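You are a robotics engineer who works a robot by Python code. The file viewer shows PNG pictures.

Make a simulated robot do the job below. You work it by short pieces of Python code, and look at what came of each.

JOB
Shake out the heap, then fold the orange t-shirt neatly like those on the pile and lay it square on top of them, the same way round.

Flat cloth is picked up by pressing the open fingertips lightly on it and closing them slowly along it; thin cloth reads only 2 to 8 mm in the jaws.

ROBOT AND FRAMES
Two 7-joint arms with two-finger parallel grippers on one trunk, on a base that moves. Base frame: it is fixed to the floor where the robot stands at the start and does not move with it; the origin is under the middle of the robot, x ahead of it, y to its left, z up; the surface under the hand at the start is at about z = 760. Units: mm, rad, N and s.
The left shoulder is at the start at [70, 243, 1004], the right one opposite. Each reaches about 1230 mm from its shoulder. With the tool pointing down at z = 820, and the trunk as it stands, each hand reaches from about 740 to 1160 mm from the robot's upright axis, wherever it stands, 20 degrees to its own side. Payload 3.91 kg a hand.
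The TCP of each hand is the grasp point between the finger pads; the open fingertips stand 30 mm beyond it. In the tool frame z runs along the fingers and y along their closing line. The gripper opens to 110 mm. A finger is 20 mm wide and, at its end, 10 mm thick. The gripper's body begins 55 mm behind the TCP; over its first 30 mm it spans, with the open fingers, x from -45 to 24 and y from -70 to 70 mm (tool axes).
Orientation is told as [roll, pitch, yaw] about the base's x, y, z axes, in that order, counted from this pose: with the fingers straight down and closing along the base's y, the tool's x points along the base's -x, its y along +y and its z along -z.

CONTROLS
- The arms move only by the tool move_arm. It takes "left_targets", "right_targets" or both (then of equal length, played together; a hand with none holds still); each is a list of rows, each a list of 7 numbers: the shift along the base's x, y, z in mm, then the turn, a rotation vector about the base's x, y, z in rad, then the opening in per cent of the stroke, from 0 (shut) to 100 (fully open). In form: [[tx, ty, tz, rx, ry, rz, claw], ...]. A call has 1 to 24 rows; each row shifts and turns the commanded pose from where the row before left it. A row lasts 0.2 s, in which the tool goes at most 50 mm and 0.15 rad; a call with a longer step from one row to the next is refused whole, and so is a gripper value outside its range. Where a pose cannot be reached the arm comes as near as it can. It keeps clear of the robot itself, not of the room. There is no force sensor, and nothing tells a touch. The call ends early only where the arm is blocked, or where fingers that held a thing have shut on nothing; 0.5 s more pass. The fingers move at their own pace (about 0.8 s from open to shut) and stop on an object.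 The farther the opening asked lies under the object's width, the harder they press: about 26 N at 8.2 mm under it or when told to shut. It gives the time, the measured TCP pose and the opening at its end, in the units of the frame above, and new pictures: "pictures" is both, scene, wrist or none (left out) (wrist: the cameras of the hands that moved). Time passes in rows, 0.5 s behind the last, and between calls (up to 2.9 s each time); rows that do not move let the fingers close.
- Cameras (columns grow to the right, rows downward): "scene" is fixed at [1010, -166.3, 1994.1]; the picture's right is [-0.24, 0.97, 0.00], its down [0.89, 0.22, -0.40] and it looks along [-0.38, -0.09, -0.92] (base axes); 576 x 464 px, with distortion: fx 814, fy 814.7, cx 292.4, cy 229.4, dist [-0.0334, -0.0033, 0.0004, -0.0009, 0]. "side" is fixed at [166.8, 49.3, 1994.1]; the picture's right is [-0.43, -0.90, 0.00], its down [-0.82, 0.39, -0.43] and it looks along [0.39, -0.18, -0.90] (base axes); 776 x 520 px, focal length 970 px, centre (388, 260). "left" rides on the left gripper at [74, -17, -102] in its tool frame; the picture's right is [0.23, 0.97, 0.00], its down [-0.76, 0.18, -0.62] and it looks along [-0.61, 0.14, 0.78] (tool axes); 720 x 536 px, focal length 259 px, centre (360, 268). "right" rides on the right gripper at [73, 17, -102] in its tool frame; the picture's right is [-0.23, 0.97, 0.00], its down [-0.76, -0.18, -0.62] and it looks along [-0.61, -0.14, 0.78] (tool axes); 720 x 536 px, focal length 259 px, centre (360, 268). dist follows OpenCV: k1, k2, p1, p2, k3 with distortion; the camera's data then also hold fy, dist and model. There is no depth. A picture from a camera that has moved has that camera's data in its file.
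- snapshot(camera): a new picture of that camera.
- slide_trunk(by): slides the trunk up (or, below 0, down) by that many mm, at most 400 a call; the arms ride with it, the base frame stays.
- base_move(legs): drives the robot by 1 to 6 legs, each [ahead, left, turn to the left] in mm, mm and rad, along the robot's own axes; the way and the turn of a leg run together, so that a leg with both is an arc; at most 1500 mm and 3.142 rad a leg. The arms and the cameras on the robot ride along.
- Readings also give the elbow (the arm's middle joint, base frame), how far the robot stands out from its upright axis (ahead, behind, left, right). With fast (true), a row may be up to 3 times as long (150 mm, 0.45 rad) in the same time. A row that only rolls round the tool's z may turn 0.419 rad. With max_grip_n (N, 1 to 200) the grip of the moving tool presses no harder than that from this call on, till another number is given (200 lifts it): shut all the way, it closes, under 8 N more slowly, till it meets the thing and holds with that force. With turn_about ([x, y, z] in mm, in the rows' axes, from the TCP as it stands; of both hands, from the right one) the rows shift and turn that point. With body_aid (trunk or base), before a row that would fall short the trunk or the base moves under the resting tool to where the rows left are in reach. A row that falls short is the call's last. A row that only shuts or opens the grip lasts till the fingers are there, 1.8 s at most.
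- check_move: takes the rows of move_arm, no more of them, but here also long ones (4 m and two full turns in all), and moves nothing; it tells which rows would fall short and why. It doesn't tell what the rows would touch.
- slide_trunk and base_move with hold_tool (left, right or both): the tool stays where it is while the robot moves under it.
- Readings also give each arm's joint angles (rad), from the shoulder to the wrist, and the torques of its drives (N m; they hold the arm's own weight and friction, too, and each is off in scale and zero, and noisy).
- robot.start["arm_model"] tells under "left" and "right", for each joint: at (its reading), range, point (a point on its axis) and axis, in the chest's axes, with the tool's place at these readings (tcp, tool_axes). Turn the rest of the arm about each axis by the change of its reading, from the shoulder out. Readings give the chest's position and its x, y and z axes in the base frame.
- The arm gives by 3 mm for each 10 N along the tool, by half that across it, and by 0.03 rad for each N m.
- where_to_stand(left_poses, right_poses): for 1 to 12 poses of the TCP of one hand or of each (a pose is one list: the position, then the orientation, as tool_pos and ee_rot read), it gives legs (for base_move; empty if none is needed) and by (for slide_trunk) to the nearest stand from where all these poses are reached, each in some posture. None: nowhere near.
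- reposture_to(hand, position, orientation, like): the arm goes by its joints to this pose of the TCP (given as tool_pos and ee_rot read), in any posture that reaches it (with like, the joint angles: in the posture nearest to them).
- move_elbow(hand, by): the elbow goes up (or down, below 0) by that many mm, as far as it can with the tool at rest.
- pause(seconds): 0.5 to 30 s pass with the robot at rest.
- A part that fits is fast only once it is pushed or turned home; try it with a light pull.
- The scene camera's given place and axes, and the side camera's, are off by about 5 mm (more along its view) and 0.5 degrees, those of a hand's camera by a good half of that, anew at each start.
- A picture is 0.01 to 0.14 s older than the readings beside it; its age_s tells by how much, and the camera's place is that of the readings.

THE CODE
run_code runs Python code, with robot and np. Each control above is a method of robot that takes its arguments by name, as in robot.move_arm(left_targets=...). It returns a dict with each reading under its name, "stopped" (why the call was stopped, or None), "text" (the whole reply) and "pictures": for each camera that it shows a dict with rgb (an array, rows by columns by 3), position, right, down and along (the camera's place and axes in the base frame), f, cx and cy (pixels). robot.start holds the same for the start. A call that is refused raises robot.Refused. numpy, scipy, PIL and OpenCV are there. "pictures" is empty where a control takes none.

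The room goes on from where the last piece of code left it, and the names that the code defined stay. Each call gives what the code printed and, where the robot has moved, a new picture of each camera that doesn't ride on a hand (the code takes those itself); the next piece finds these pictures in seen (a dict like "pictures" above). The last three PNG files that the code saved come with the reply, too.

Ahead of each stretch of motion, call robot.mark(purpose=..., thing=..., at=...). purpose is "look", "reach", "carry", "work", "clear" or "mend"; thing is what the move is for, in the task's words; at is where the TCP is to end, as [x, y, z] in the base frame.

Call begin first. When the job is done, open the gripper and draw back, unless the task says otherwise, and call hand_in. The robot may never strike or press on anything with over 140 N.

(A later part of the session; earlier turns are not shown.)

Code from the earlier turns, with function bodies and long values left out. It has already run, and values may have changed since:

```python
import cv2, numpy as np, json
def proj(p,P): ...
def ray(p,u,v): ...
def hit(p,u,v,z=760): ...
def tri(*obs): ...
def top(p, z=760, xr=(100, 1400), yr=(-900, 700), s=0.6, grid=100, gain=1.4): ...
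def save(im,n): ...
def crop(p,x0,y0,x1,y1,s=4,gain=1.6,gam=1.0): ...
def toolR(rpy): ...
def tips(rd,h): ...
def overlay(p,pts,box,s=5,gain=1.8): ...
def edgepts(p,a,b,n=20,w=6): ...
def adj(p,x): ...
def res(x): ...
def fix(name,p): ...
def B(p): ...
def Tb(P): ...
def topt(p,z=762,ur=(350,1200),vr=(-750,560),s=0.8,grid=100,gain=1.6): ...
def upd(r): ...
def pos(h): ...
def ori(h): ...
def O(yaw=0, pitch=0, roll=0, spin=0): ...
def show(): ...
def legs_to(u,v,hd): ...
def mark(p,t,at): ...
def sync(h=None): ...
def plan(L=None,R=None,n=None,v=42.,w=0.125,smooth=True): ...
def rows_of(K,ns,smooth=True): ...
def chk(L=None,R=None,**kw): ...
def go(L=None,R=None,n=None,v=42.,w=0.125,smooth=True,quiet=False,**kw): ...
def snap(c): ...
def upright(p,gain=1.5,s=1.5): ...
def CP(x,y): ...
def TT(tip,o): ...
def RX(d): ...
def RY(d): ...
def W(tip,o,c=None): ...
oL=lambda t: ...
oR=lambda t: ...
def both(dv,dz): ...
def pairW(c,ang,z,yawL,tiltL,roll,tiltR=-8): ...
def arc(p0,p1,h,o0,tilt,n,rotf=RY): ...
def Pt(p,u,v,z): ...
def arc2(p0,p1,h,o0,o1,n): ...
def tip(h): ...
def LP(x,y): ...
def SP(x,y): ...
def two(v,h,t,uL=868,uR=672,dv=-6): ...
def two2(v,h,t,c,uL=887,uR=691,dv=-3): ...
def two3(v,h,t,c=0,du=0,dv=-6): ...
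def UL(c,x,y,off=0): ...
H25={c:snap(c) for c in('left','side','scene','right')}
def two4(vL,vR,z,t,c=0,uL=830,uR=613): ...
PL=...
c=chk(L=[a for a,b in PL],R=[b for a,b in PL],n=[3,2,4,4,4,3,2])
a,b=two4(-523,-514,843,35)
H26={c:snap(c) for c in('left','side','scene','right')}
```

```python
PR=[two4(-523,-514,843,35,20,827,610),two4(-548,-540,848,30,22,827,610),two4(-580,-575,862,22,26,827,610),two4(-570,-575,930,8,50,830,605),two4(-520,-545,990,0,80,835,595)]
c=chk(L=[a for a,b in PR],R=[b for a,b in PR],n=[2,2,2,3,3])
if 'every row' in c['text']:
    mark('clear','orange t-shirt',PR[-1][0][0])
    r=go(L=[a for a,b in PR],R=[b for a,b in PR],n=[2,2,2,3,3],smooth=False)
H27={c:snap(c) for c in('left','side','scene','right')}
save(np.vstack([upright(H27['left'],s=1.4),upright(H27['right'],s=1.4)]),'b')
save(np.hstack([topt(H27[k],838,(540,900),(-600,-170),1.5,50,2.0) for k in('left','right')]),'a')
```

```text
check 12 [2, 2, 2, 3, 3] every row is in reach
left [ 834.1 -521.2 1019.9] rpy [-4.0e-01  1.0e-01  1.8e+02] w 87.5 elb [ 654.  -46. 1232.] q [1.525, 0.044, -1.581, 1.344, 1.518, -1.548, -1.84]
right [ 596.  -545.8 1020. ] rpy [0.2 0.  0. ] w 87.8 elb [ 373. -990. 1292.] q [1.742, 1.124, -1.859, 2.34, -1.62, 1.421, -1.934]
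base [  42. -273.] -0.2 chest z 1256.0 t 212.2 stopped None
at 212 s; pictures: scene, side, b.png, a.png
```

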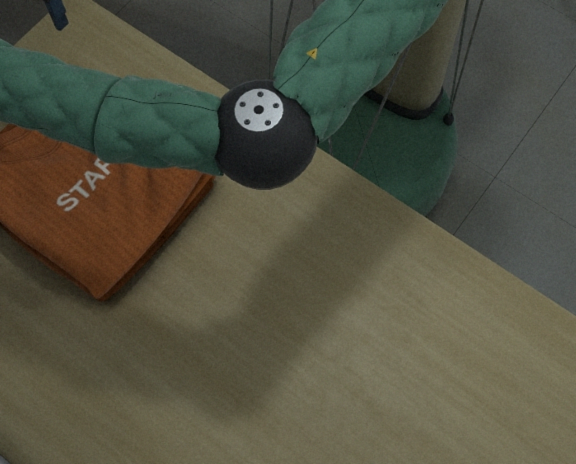

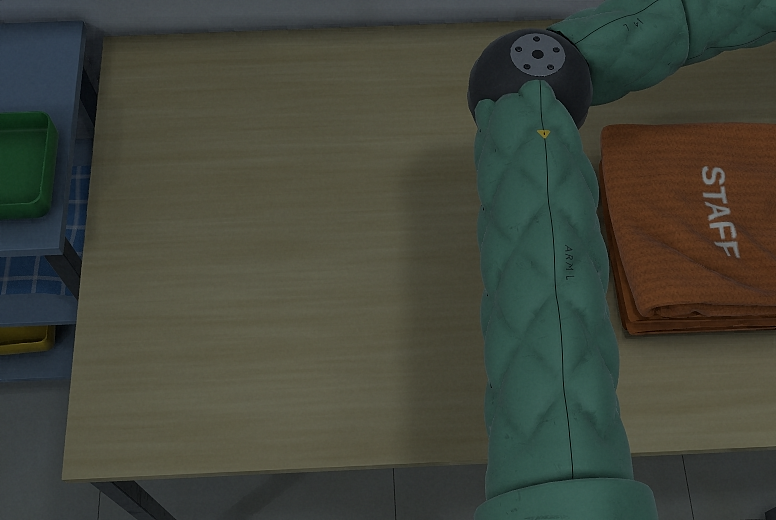

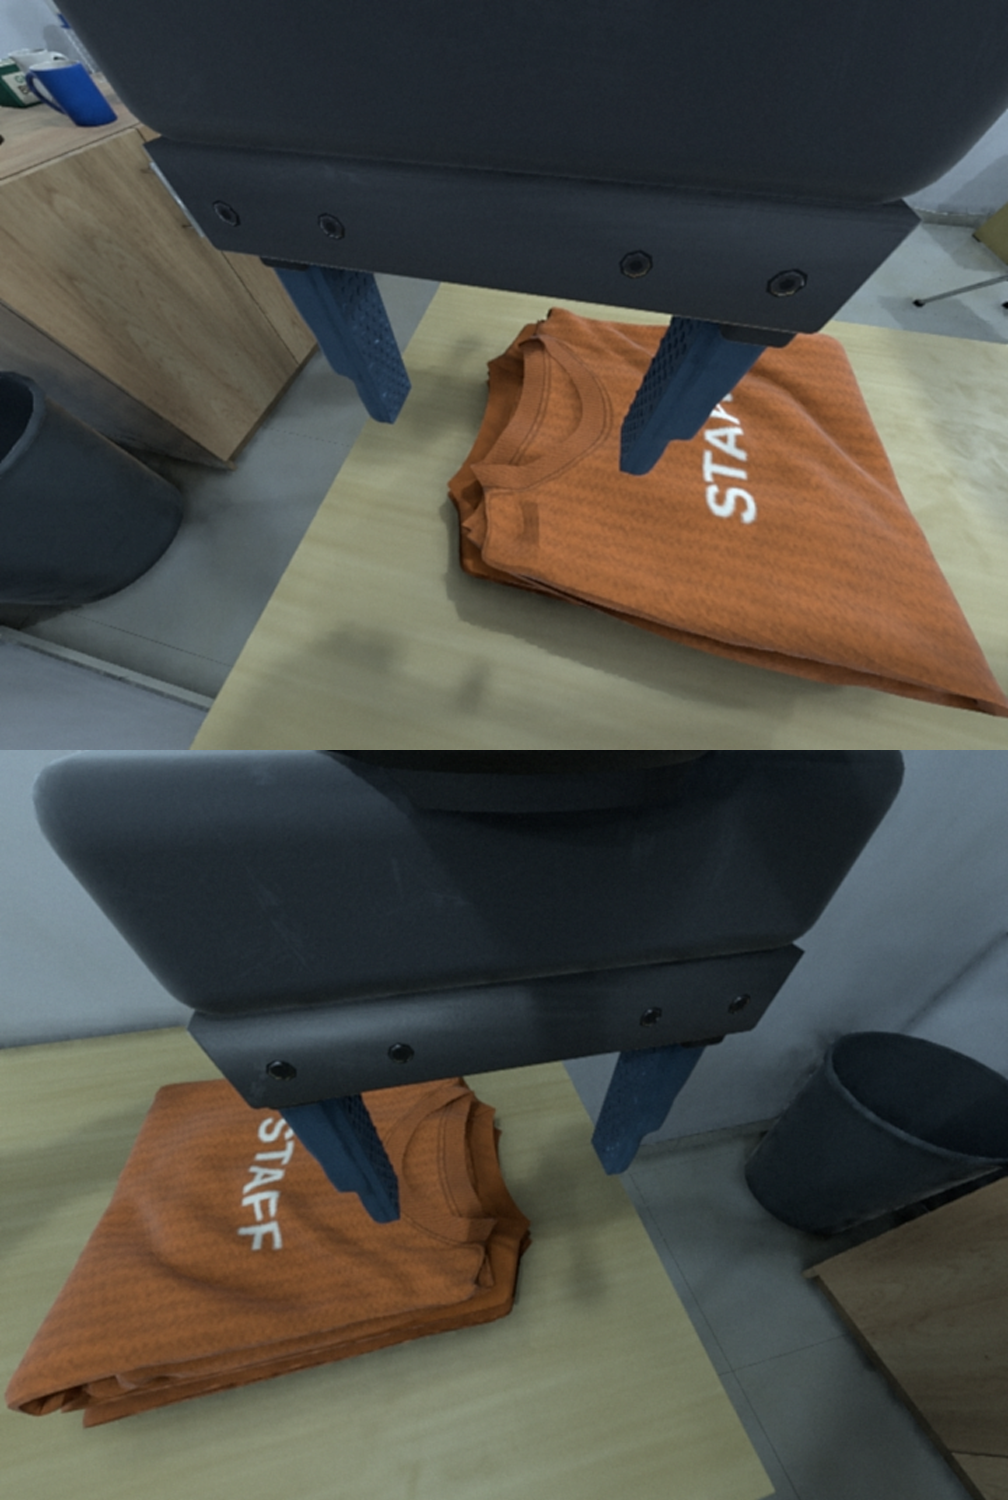

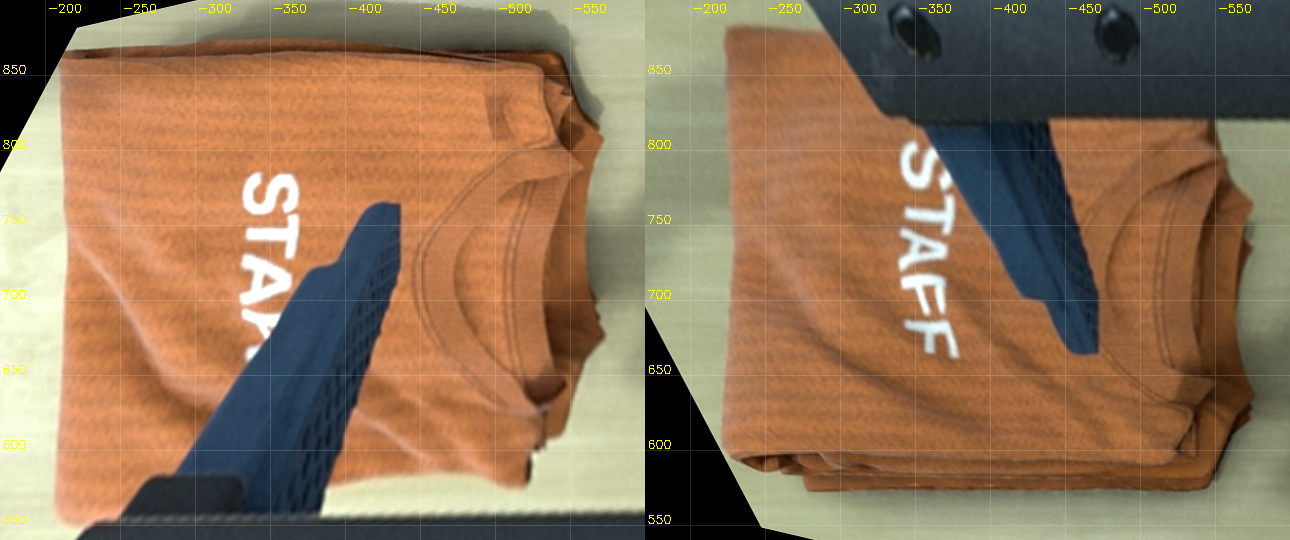

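```python
Lw=[([760,-250,1090],O(-140),100),([660,60,1110],O(-100),100)]
Rw=[([560,-620,1070],O(0),100),([530,-690,1110],O(0),100)]
c=chk(L=Lw,R=Rw)
if 'every row' in c['text']:
    mark('clear','orange t-shirt',[660,60,1110])
    r=go(L=Lw,R=Rw)
H28={c:snap(c) for c in('left','side','scene','right')}
save(np.hstack([crop(H28['scene'],0,40,260,330,3,2.0),crop(H28['side'],576,80,776,370,3,2.4)]),'a')
save(np.hstack([topt(H28[k],848,(540,900),(-600,-170),1.5,50,2.0) for k in('scene','side')]),'b')
save(np.vstack([upright(H28['left'],s=1.4),upright(H28['right'],s=1.4)]),'c')
```

```text
check 15 [7, 8] every row is in reach
left [ 657.7   58.9 1110. ] rpy [  -0.     0.1 -100. ] w 109.9 elb [ 348.  456. 1263.] q [1.607, 1.192, -1.501, 2.182, 1.635, -1.646, -0.749]
right [ 528.5 -691.3 1110. ] rpy [0.1 0.2 0. ] w 110.0 elb [  179. -1054.  1268.] q [1.911, 1.508, -1.791, 2.398, -1.47, 1.632, -2.253]
base [  42. -273.] -0.2 chest z 1251.0 t 216.3 stopped None
at 216 s; pictures: scene, side, a.png, b.png, c.png
```

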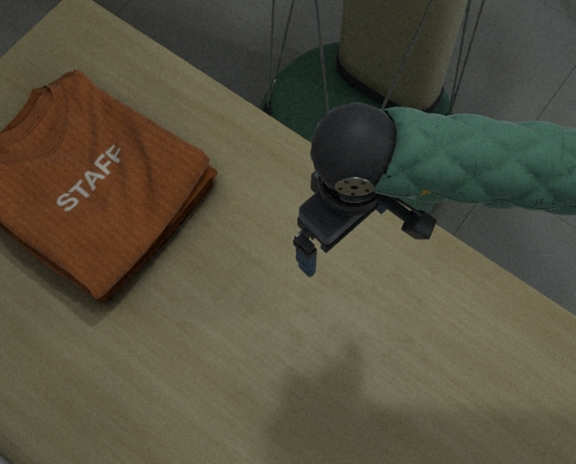

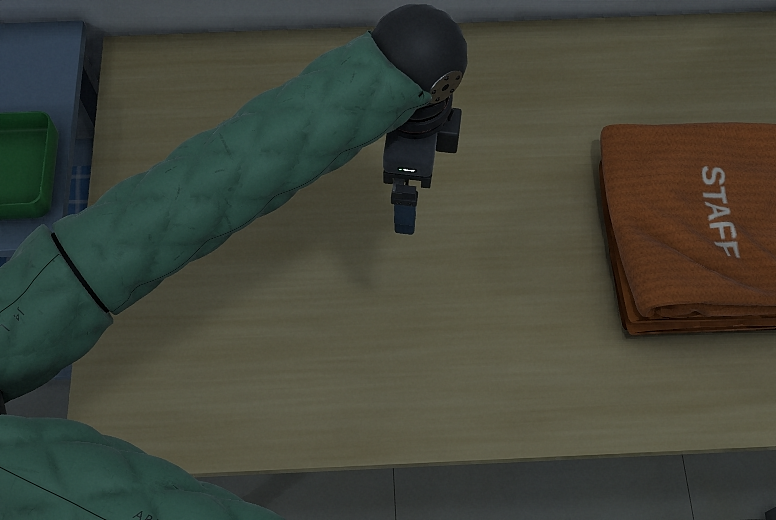

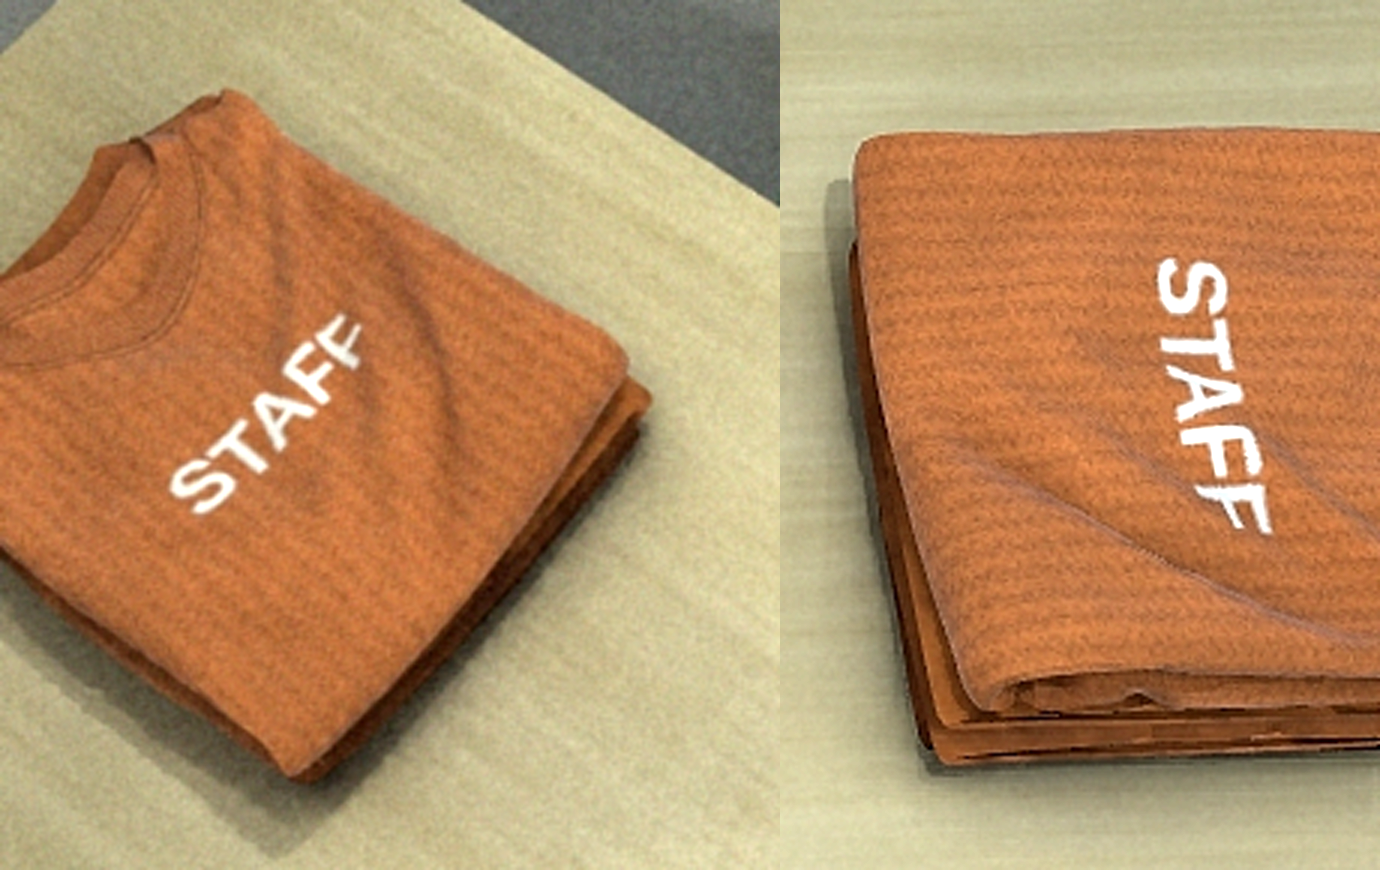

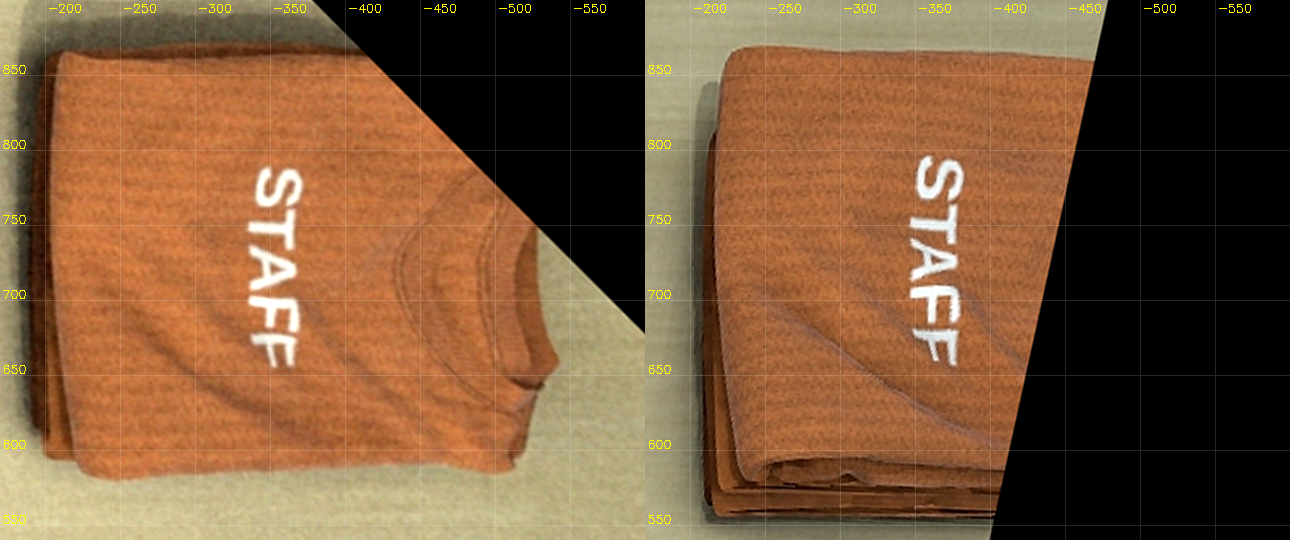

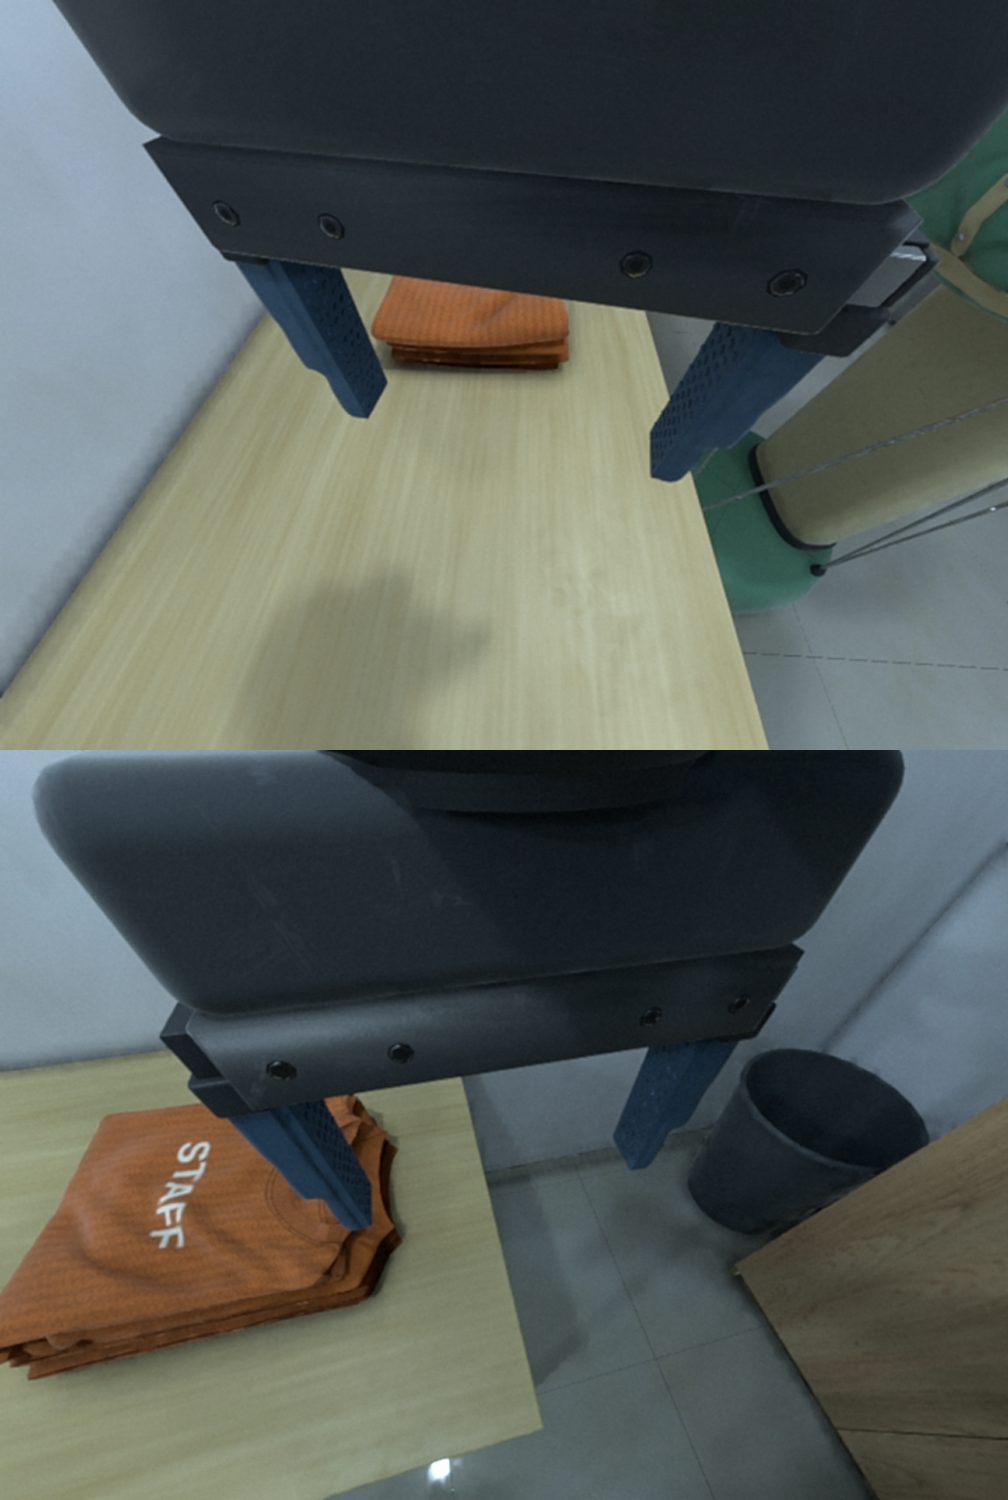

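Request:
hand_in()

```text
Handed in.
```

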